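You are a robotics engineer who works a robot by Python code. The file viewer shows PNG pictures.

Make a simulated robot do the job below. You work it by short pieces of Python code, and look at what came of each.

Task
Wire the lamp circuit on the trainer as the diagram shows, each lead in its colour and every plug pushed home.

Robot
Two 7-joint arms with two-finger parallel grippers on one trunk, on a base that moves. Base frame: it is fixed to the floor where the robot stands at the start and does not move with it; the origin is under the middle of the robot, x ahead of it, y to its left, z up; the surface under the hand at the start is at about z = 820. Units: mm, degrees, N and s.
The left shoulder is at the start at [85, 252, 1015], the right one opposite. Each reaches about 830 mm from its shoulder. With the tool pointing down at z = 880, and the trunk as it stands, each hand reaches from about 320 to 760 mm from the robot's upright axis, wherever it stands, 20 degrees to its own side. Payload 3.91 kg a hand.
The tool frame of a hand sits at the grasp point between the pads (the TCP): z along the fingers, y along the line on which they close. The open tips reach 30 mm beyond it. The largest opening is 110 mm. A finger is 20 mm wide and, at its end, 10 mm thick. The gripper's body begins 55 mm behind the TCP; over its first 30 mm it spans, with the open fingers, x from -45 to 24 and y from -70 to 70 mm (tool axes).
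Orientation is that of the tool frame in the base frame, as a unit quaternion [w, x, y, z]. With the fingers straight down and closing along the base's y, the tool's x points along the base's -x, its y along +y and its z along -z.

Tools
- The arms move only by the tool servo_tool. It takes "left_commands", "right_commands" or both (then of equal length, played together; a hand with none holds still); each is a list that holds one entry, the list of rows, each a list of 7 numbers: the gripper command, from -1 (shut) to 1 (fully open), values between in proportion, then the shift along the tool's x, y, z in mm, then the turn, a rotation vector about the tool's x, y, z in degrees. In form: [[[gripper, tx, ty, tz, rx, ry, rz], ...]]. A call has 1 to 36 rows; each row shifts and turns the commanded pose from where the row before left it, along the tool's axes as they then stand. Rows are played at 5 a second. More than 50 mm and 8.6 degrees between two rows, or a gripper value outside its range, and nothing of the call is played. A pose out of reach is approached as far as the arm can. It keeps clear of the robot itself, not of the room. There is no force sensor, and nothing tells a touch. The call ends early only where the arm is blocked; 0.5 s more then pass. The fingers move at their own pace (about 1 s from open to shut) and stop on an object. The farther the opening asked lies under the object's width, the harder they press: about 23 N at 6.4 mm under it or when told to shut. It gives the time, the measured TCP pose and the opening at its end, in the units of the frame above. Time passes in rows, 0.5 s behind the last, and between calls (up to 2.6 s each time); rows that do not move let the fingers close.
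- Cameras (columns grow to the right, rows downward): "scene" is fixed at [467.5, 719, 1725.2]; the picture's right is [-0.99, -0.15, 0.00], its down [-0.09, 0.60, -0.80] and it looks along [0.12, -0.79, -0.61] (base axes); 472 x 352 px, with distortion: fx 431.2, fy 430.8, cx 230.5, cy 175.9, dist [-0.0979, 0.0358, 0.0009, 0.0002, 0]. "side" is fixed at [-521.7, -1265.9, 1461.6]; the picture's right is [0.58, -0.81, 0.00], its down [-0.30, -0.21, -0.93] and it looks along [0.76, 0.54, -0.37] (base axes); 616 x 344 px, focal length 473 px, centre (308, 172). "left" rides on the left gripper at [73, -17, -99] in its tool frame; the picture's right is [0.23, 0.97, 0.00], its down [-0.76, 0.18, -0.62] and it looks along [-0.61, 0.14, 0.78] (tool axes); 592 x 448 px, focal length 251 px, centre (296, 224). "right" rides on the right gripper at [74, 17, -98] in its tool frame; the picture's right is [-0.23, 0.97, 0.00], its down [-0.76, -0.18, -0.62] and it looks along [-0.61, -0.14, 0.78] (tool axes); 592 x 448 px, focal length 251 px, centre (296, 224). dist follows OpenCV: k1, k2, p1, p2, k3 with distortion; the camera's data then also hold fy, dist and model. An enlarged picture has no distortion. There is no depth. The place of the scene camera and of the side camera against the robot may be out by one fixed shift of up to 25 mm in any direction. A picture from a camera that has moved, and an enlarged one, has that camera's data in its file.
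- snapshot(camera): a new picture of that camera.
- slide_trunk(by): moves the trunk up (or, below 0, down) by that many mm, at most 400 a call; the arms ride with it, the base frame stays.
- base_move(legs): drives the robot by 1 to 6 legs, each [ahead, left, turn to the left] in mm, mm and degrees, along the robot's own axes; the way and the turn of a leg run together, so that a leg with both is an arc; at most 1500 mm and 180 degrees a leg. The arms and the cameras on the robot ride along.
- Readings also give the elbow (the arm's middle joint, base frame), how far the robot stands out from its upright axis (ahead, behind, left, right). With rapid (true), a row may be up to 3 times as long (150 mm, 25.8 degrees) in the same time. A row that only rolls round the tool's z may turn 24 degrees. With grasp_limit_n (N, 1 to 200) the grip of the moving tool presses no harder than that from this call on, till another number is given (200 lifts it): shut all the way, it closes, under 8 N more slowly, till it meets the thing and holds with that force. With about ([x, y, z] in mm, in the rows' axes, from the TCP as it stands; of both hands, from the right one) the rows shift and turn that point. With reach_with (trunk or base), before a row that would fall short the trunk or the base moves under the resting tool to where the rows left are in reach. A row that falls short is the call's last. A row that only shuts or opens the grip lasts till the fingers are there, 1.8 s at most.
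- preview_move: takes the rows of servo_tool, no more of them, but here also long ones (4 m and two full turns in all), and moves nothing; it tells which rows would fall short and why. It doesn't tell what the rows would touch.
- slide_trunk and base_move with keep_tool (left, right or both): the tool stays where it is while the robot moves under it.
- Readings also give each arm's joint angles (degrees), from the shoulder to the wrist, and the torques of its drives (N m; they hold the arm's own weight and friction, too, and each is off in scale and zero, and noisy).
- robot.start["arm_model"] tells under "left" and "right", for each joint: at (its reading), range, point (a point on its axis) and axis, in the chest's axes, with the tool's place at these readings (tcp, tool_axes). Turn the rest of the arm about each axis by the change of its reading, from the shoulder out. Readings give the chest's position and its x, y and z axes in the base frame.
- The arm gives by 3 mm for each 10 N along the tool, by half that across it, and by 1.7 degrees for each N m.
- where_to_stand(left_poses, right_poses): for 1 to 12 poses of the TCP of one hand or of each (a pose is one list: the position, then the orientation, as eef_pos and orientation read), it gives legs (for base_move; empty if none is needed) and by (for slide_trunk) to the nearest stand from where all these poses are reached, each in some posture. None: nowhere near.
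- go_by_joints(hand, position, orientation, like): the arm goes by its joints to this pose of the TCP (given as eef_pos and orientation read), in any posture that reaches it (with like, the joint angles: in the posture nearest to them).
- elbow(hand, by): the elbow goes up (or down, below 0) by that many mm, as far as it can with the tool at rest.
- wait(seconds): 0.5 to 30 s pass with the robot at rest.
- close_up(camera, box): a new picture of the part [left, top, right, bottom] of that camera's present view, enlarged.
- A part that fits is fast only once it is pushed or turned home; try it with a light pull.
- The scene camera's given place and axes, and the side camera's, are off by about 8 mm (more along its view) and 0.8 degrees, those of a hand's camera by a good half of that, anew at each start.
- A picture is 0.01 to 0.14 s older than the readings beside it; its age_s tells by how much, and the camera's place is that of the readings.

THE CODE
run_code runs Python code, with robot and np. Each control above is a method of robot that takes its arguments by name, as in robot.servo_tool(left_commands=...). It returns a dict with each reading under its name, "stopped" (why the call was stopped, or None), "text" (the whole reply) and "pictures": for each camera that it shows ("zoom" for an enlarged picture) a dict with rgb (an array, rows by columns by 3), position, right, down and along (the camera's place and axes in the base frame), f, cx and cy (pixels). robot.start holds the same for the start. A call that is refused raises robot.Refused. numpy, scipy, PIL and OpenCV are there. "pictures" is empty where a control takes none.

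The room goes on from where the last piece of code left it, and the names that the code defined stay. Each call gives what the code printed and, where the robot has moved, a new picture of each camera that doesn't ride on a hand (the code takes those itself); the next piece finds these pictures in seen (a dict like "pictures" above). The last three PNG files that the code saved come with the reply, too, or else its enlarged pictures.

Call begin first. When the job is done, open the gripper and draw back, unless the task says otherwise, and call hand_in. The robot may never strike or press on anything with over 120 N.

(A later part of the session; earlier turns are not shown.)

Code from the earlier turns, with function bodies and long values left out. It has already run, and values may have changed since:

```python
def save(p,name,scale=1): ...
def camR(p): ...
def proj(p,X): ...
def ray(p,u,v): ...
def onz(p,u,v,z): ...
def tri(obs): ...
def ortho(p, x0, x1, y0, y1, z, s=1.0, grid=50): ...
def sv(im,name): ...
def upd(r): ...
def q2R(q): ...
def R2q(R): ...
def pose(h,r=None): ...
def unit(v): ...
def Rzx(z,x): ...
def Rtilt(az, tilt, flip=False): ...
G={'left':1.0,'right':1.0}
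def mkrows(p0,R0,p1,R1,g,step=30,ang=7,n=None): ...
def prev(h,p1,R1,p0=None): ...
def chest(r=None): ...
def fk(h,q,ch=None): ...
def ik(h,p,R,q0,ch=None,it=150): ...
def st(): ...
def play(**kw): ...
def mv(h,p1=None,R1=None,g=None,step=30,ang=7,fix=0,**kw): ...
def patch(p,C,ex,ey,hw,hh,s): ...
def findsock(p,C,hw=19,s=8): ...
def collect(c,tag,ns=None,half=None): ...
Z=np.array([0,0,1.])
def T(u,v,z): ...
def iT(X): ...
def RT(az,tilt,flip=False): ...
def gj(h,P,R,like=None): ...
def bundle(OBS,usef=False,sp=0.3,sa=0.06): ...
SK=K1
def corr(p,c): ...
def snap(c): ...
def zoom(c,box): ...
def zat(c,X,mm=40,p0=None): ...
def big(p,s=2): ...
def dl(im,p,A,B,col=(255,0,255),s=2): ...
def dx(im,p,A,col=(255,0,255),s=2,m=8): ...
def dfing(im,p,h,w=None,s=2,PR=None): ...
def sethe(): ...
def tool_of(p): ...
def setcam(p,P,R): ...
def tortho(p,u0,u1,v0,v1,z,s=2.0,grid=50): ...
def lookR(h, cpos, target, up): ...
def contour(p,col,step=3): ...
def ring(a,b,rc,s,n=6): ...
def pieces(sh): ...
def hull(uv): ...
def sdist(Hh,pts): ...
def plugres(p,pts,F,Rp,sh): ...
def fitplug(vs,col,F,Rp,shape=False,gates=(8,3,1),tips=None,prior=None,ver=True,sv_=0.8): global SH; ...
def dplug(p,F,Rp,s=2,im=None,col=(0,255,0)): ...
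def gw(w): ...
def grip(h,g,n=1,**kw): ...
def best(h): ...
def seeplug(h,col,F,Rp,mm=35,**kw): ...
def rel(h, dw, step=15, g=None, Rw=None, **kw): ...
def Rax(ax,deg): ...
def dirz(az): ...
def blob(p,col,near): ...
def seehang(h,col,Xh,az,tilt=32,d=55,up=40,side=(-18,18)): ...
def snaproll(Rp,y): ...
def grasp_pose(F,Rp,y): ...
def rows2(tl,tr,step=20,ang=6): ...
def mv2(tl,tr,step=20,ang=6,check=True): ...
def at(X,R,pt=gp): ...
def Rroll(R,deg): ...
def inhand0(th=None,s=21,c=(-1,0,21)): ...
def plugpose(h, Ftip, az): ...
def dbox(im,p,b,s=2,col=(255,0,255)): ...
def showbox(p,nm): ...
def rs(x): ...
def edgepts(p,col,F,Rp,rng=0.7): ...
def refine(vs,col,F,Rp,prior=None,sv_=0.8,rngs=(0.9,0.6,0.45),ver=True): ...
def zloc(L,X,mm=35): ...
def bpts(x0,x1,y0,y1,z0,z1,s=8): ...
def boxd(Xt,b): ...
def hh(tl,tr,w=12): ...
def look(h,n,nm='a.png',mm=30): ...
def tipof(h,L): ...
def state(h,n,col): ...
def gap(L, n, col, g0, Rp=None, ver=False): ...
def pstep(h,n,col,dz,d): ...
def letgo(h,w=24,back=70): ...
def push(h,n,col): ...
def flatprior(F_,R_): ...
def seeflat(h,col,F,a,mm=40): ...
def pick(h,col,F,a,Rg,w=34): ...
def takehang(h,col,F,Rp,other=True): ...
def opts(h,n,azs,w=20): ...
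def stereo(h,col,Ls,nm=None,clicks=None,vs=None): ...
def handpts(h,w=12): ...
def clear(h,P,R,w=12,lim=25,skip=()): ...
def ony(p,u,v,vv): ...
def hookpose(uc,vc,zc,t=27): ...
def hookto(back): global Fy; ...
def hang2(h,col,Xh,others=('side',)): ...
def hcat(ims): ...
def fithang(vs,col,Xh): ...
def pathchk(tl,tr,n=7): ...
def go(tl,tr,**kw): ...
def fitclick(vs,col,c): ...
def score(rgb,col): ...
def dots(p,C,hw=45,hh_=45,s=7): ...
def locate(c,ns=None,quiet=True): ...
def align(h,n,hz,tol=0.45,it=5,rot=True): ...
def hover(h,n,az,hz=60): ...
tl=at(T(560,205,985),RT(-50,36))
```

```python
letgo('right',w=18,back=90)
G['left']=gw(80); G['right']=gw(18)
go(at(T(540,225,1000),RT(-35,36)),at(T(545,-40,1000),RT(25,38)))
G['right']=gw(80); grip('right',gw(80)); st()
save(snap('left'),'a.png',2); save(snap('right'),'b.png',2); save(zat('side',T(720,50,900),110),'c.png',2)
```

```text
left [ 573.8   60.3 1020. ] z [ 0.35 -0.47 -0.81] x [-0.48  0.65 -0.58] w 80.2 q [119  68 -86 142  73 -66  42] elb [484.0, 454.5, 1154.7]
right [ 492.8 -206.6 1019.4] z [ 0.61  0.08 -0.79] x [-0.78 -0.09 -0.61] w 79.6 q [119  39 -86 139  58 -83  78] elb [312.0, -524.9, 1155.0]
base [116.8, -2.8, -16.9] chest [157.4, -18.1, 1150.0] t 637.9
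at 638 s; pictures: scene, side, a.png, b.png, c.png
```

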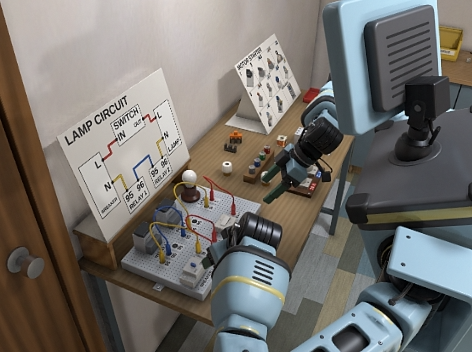

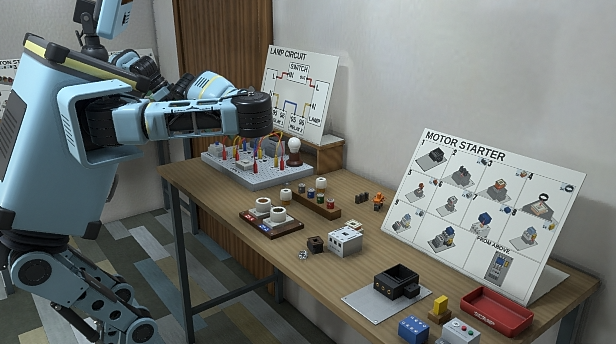

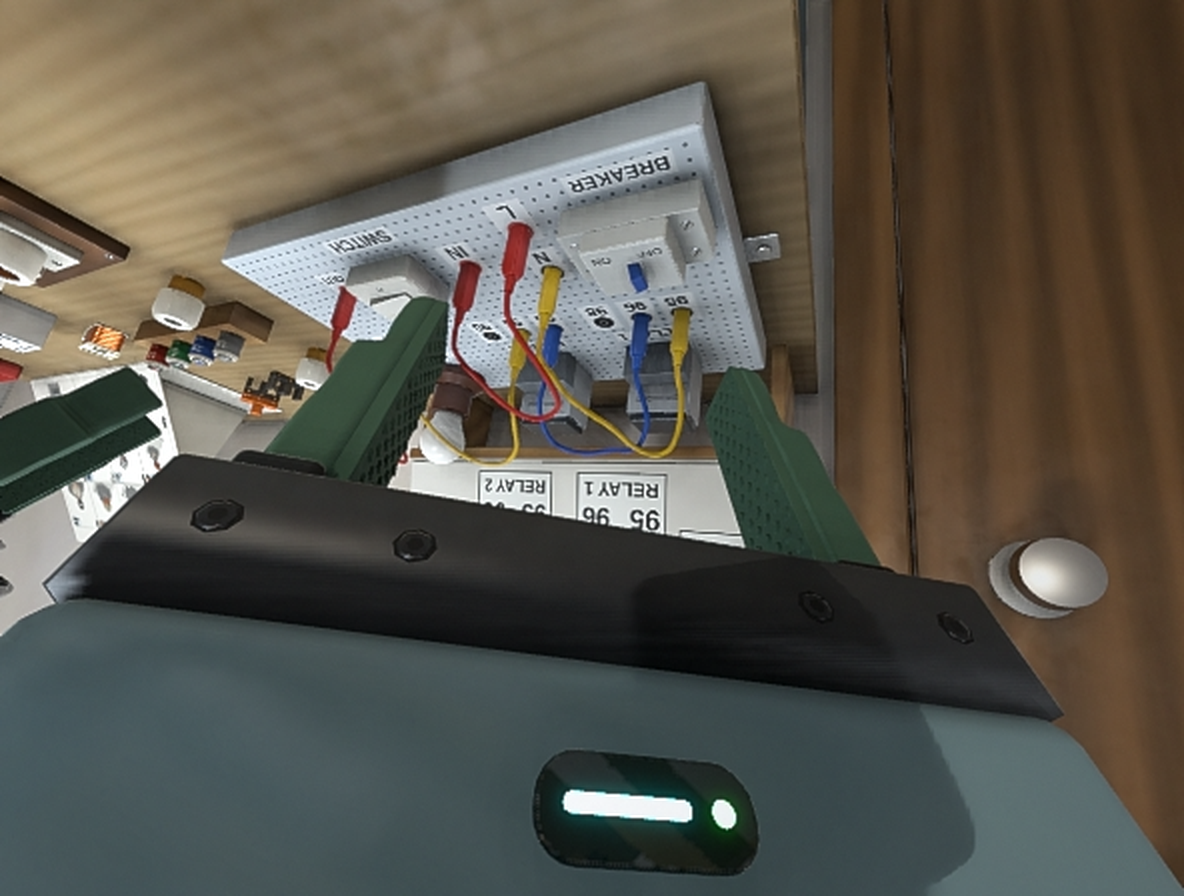

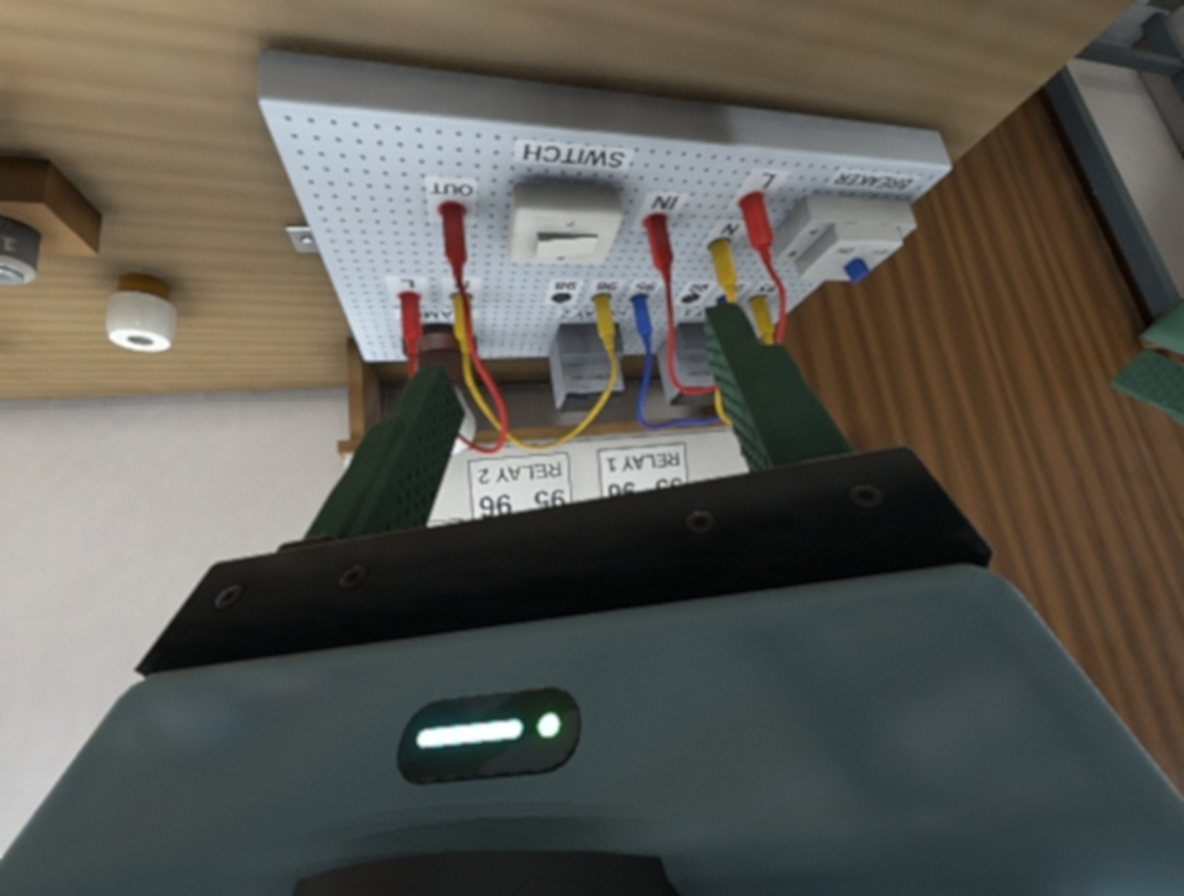

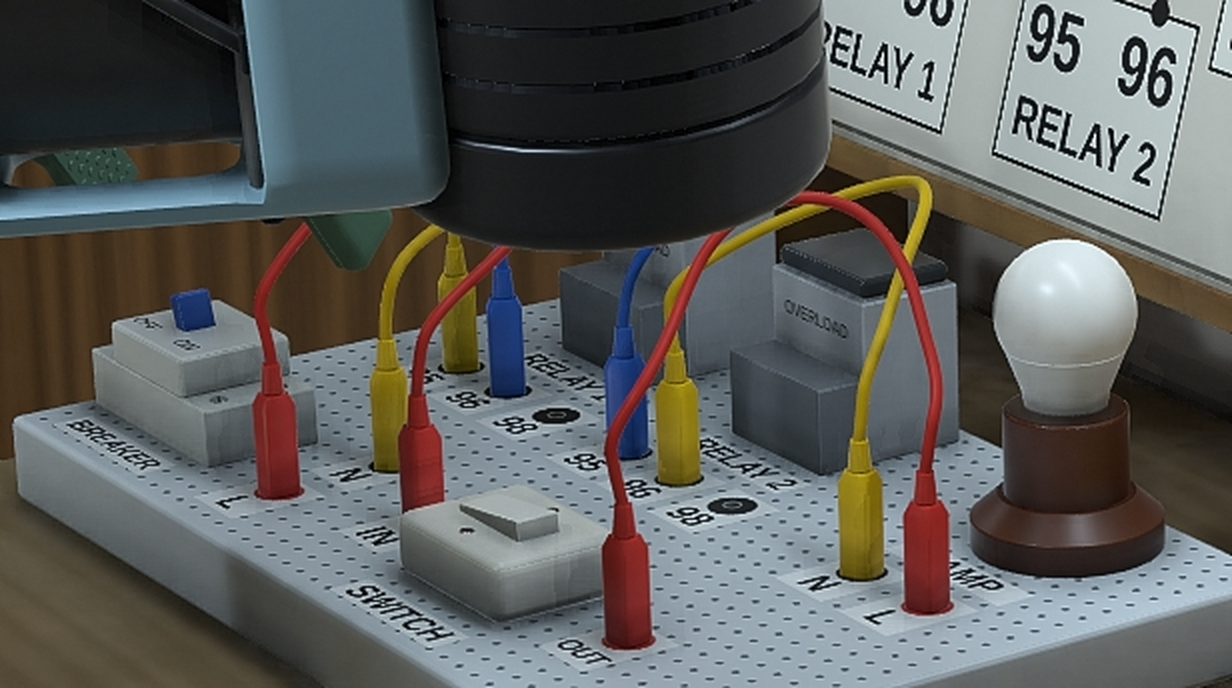

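```python
import cv2
Ls={h:locate(h) for h in('left','right')}
ims=[]
for n,h in (('BL','left'),('BN','left'),('IN','left'),('R1_95','left'),('R1_96','left'),('R2_95','right'),('R2_96','right'),('OUT','right'),('LN','right'),('LL','right')):
    v=zat(h,SK[n]+Z*14,28)
    im=np.ascontiguousarray(v['rgb']); uv,_=proj(v,SK[n]+Z*16); c=uv[0].astype(int)
    s=int(v['f']*32/_[0]); pad=cv2.copyMakeBorder(im,s,s,s,s,cv2.BORDER_CONSTANT)
    cr=cv2.resize(pad[c[1]:c[1]+2*s,c[0]:c[0]+2*s],(330,330),interpolation=cv2.INTER_CUBIC)[::-1,::-1].copy()
    cv2.putText(cr,n,(5,22),0,0.7,(0,255,0),2); ims.append(cr)
sv(np.vstack([np.hstack(ims[:5]),np.hstack(ims[5:])]),'a.png')
save(zoom('scene',[50,60,290,310]),'b.png',2.5)
```

```text
at 638 s; pictures: a.png, b.png
```

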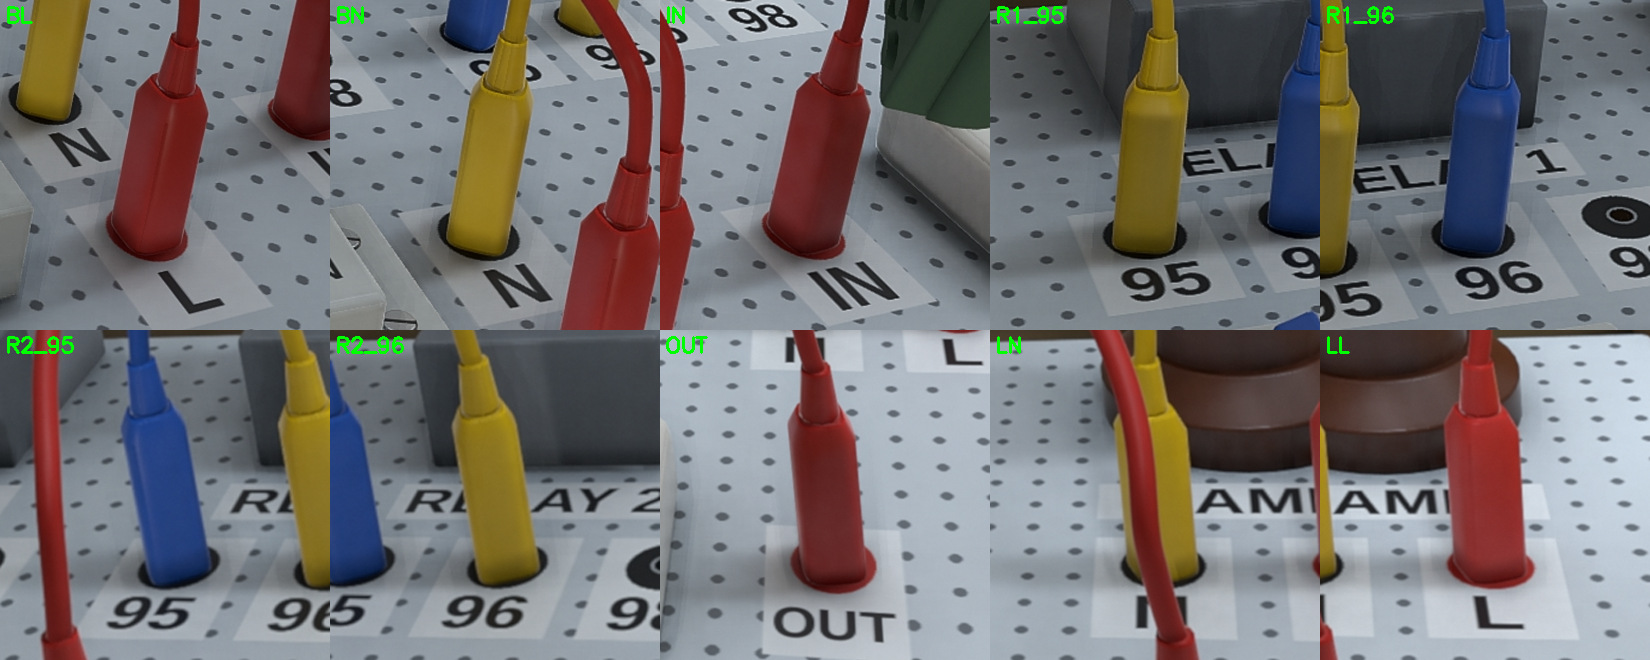

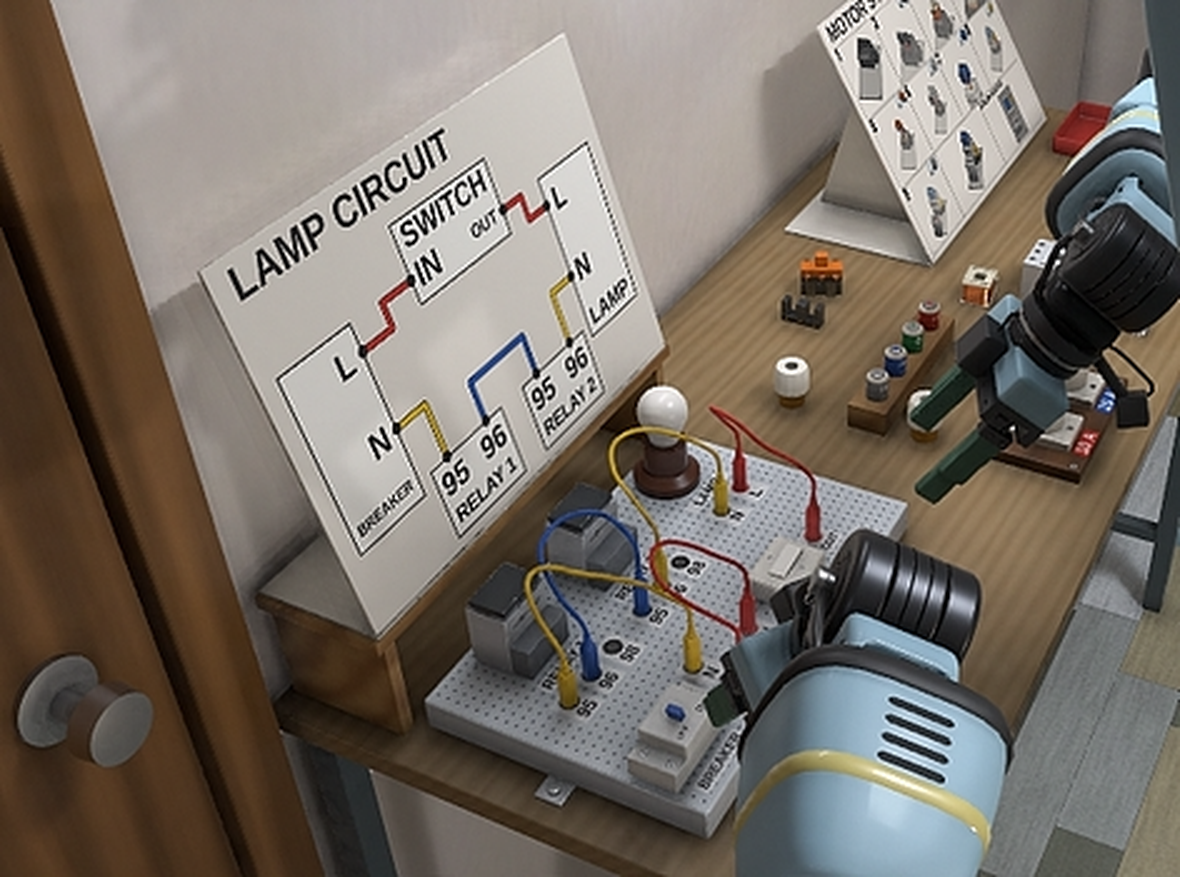

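```python
G['left']=1; G['right']=1
go(at(T(535,250,1060),RT(-35,36)),at(T(535,-90,1060),RT(25,38)))
upd(robot.base_move(legs=[[-120,0,0]])); upd(robot.wait(seconds=3)); st()
for c,nm,box in (('scene','a.png',(40,20,400,330)),('side','b.png',(150,30,616,344))):
    a=robot.start['pictures'][c]['rgb']; b=robot.snapshot(camera=c)['pictures'][c]['rgb']
    l,t,r,bt=box
    im=np.hstack([a[t:bt,l:r],b[t:bt,l:r]]); sv(cv2.resize(im,None,fx=2,fy=2,interpolation=cv2.INTER_CUBIC),nm)
save(zat('scene',T(720,60,880),150),'c.png',2.2)
```

```text
left [ 459.7  118.7 1083.2] z [ 0.36 -0.47 -0.81] x [-0.49  0.64 -0.59] w 109.7 q [126  72 -79 140  87 -71  36] elb [346.9, 506.8, 1169.9]
right [ 349.8 -219.5 1080.4] z [ 0.61  0.07 -0.79] x [-0.78 -0.1  -0.62] w 109.8 q [125  50 -78 143  73 -84  70] elb [142.5, -524.5, 1186.2]
base [-3.7, 29.6, -17.1] chest [41.8, 16.5, 1150.9] t 644.2
at 644 s; pictures: scene, side, a.png, b.png, c.png
```

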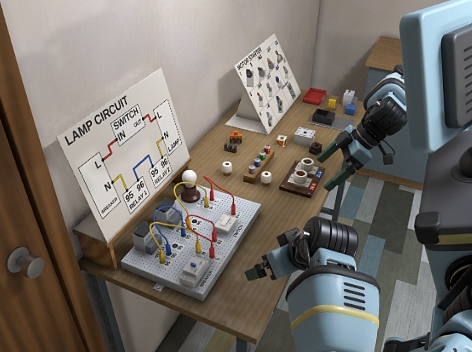

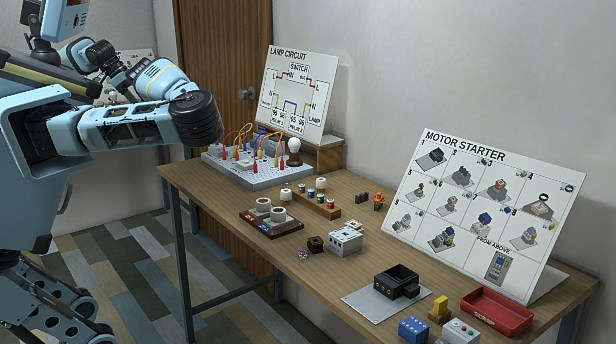

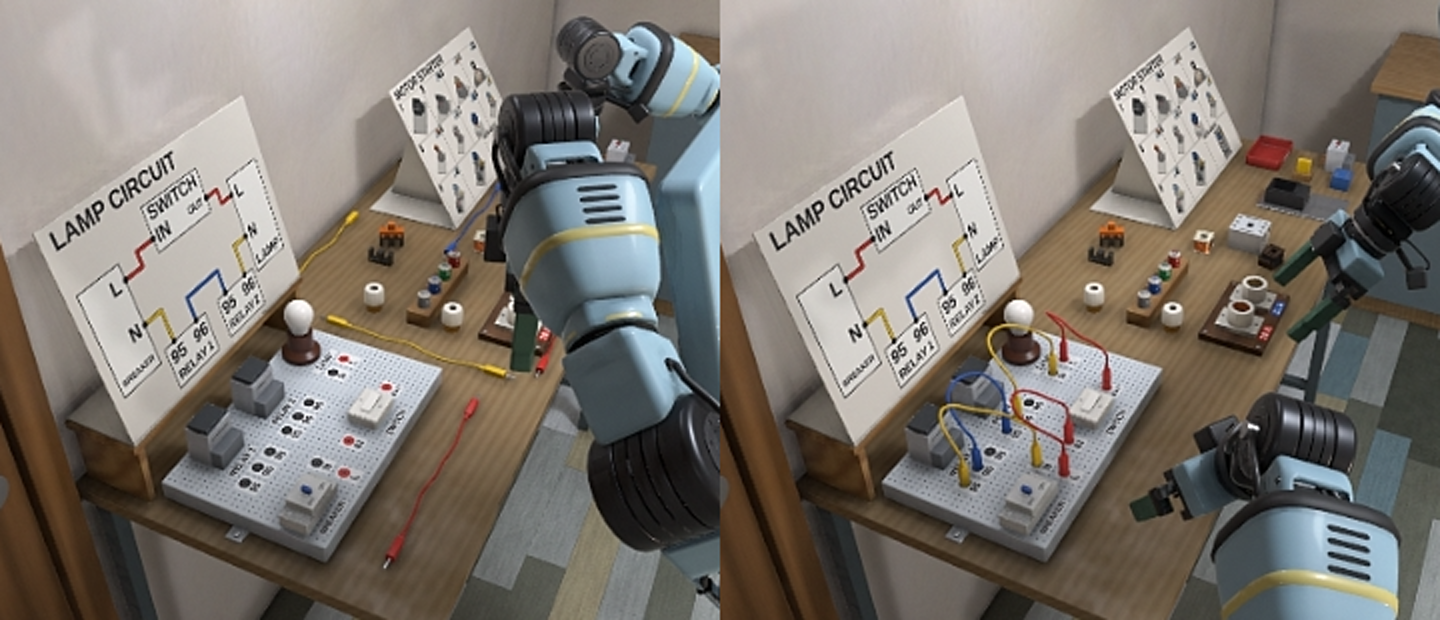

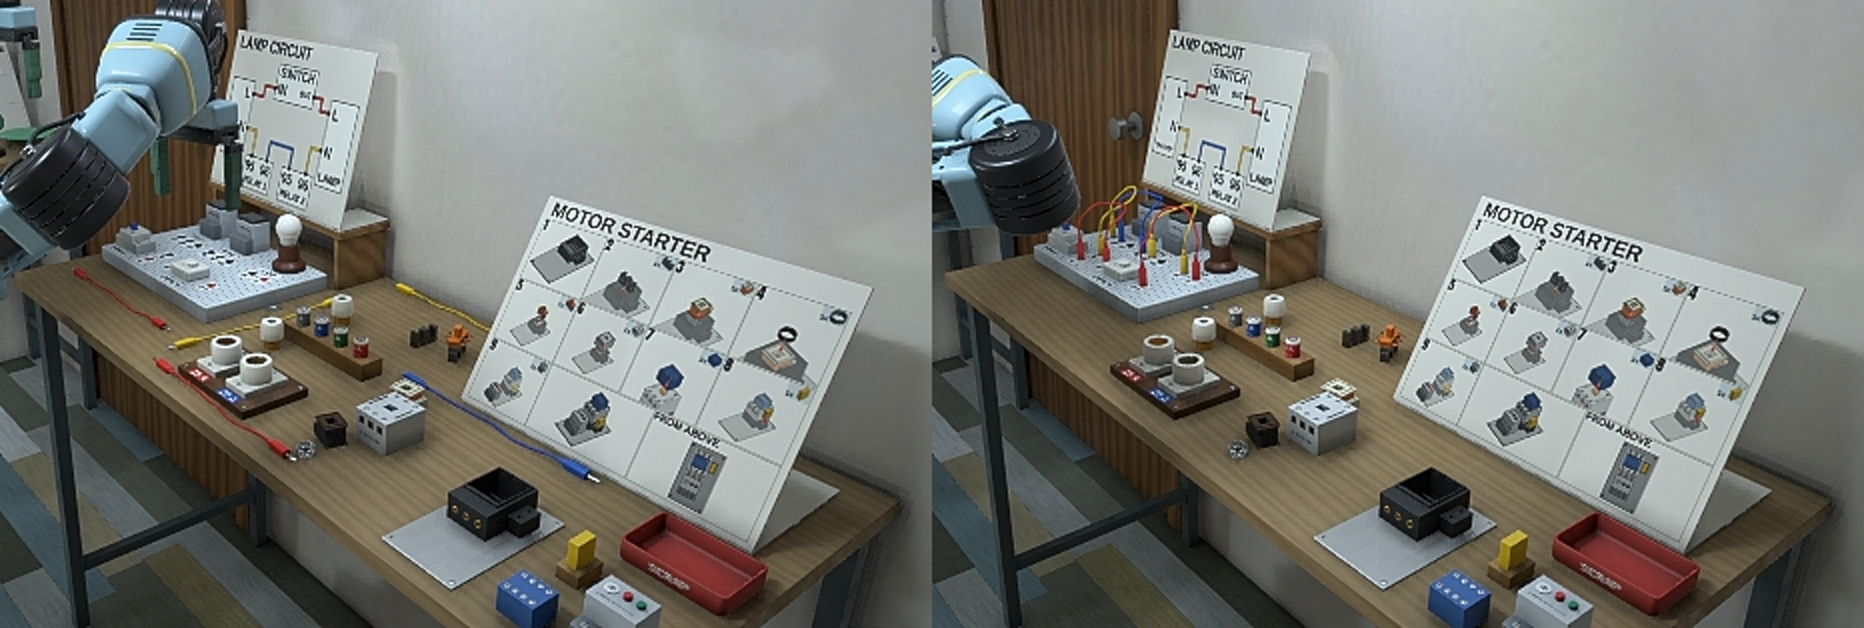

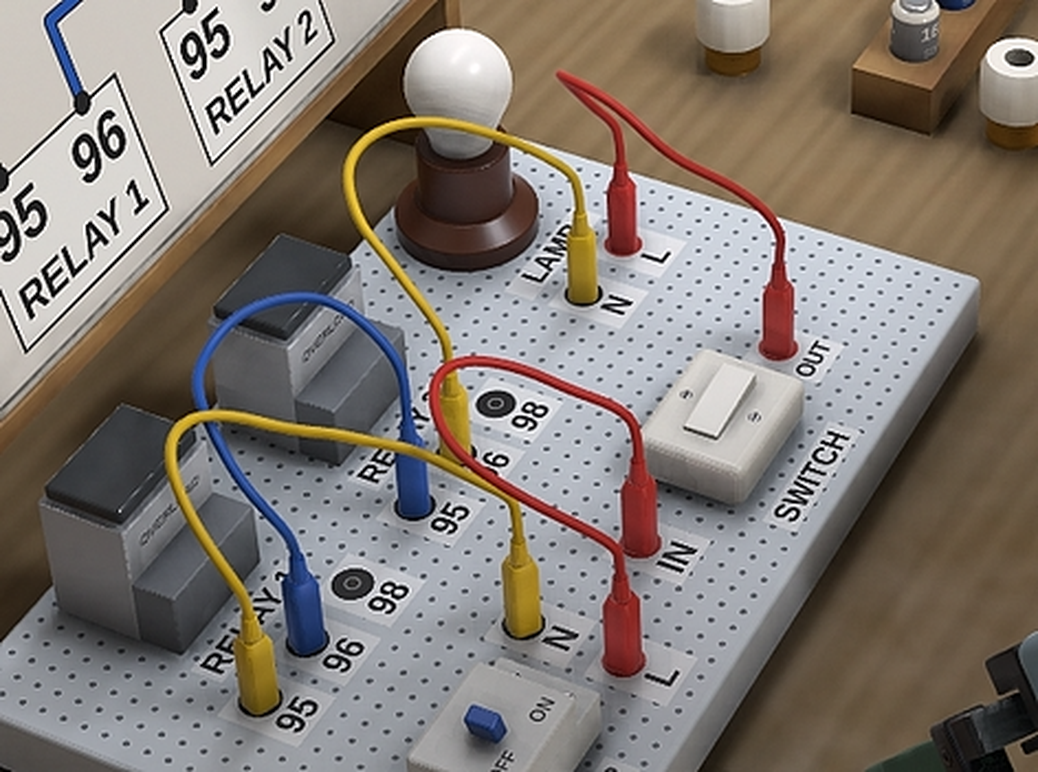

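Request:
hand_in()

```text
Handed in.
```

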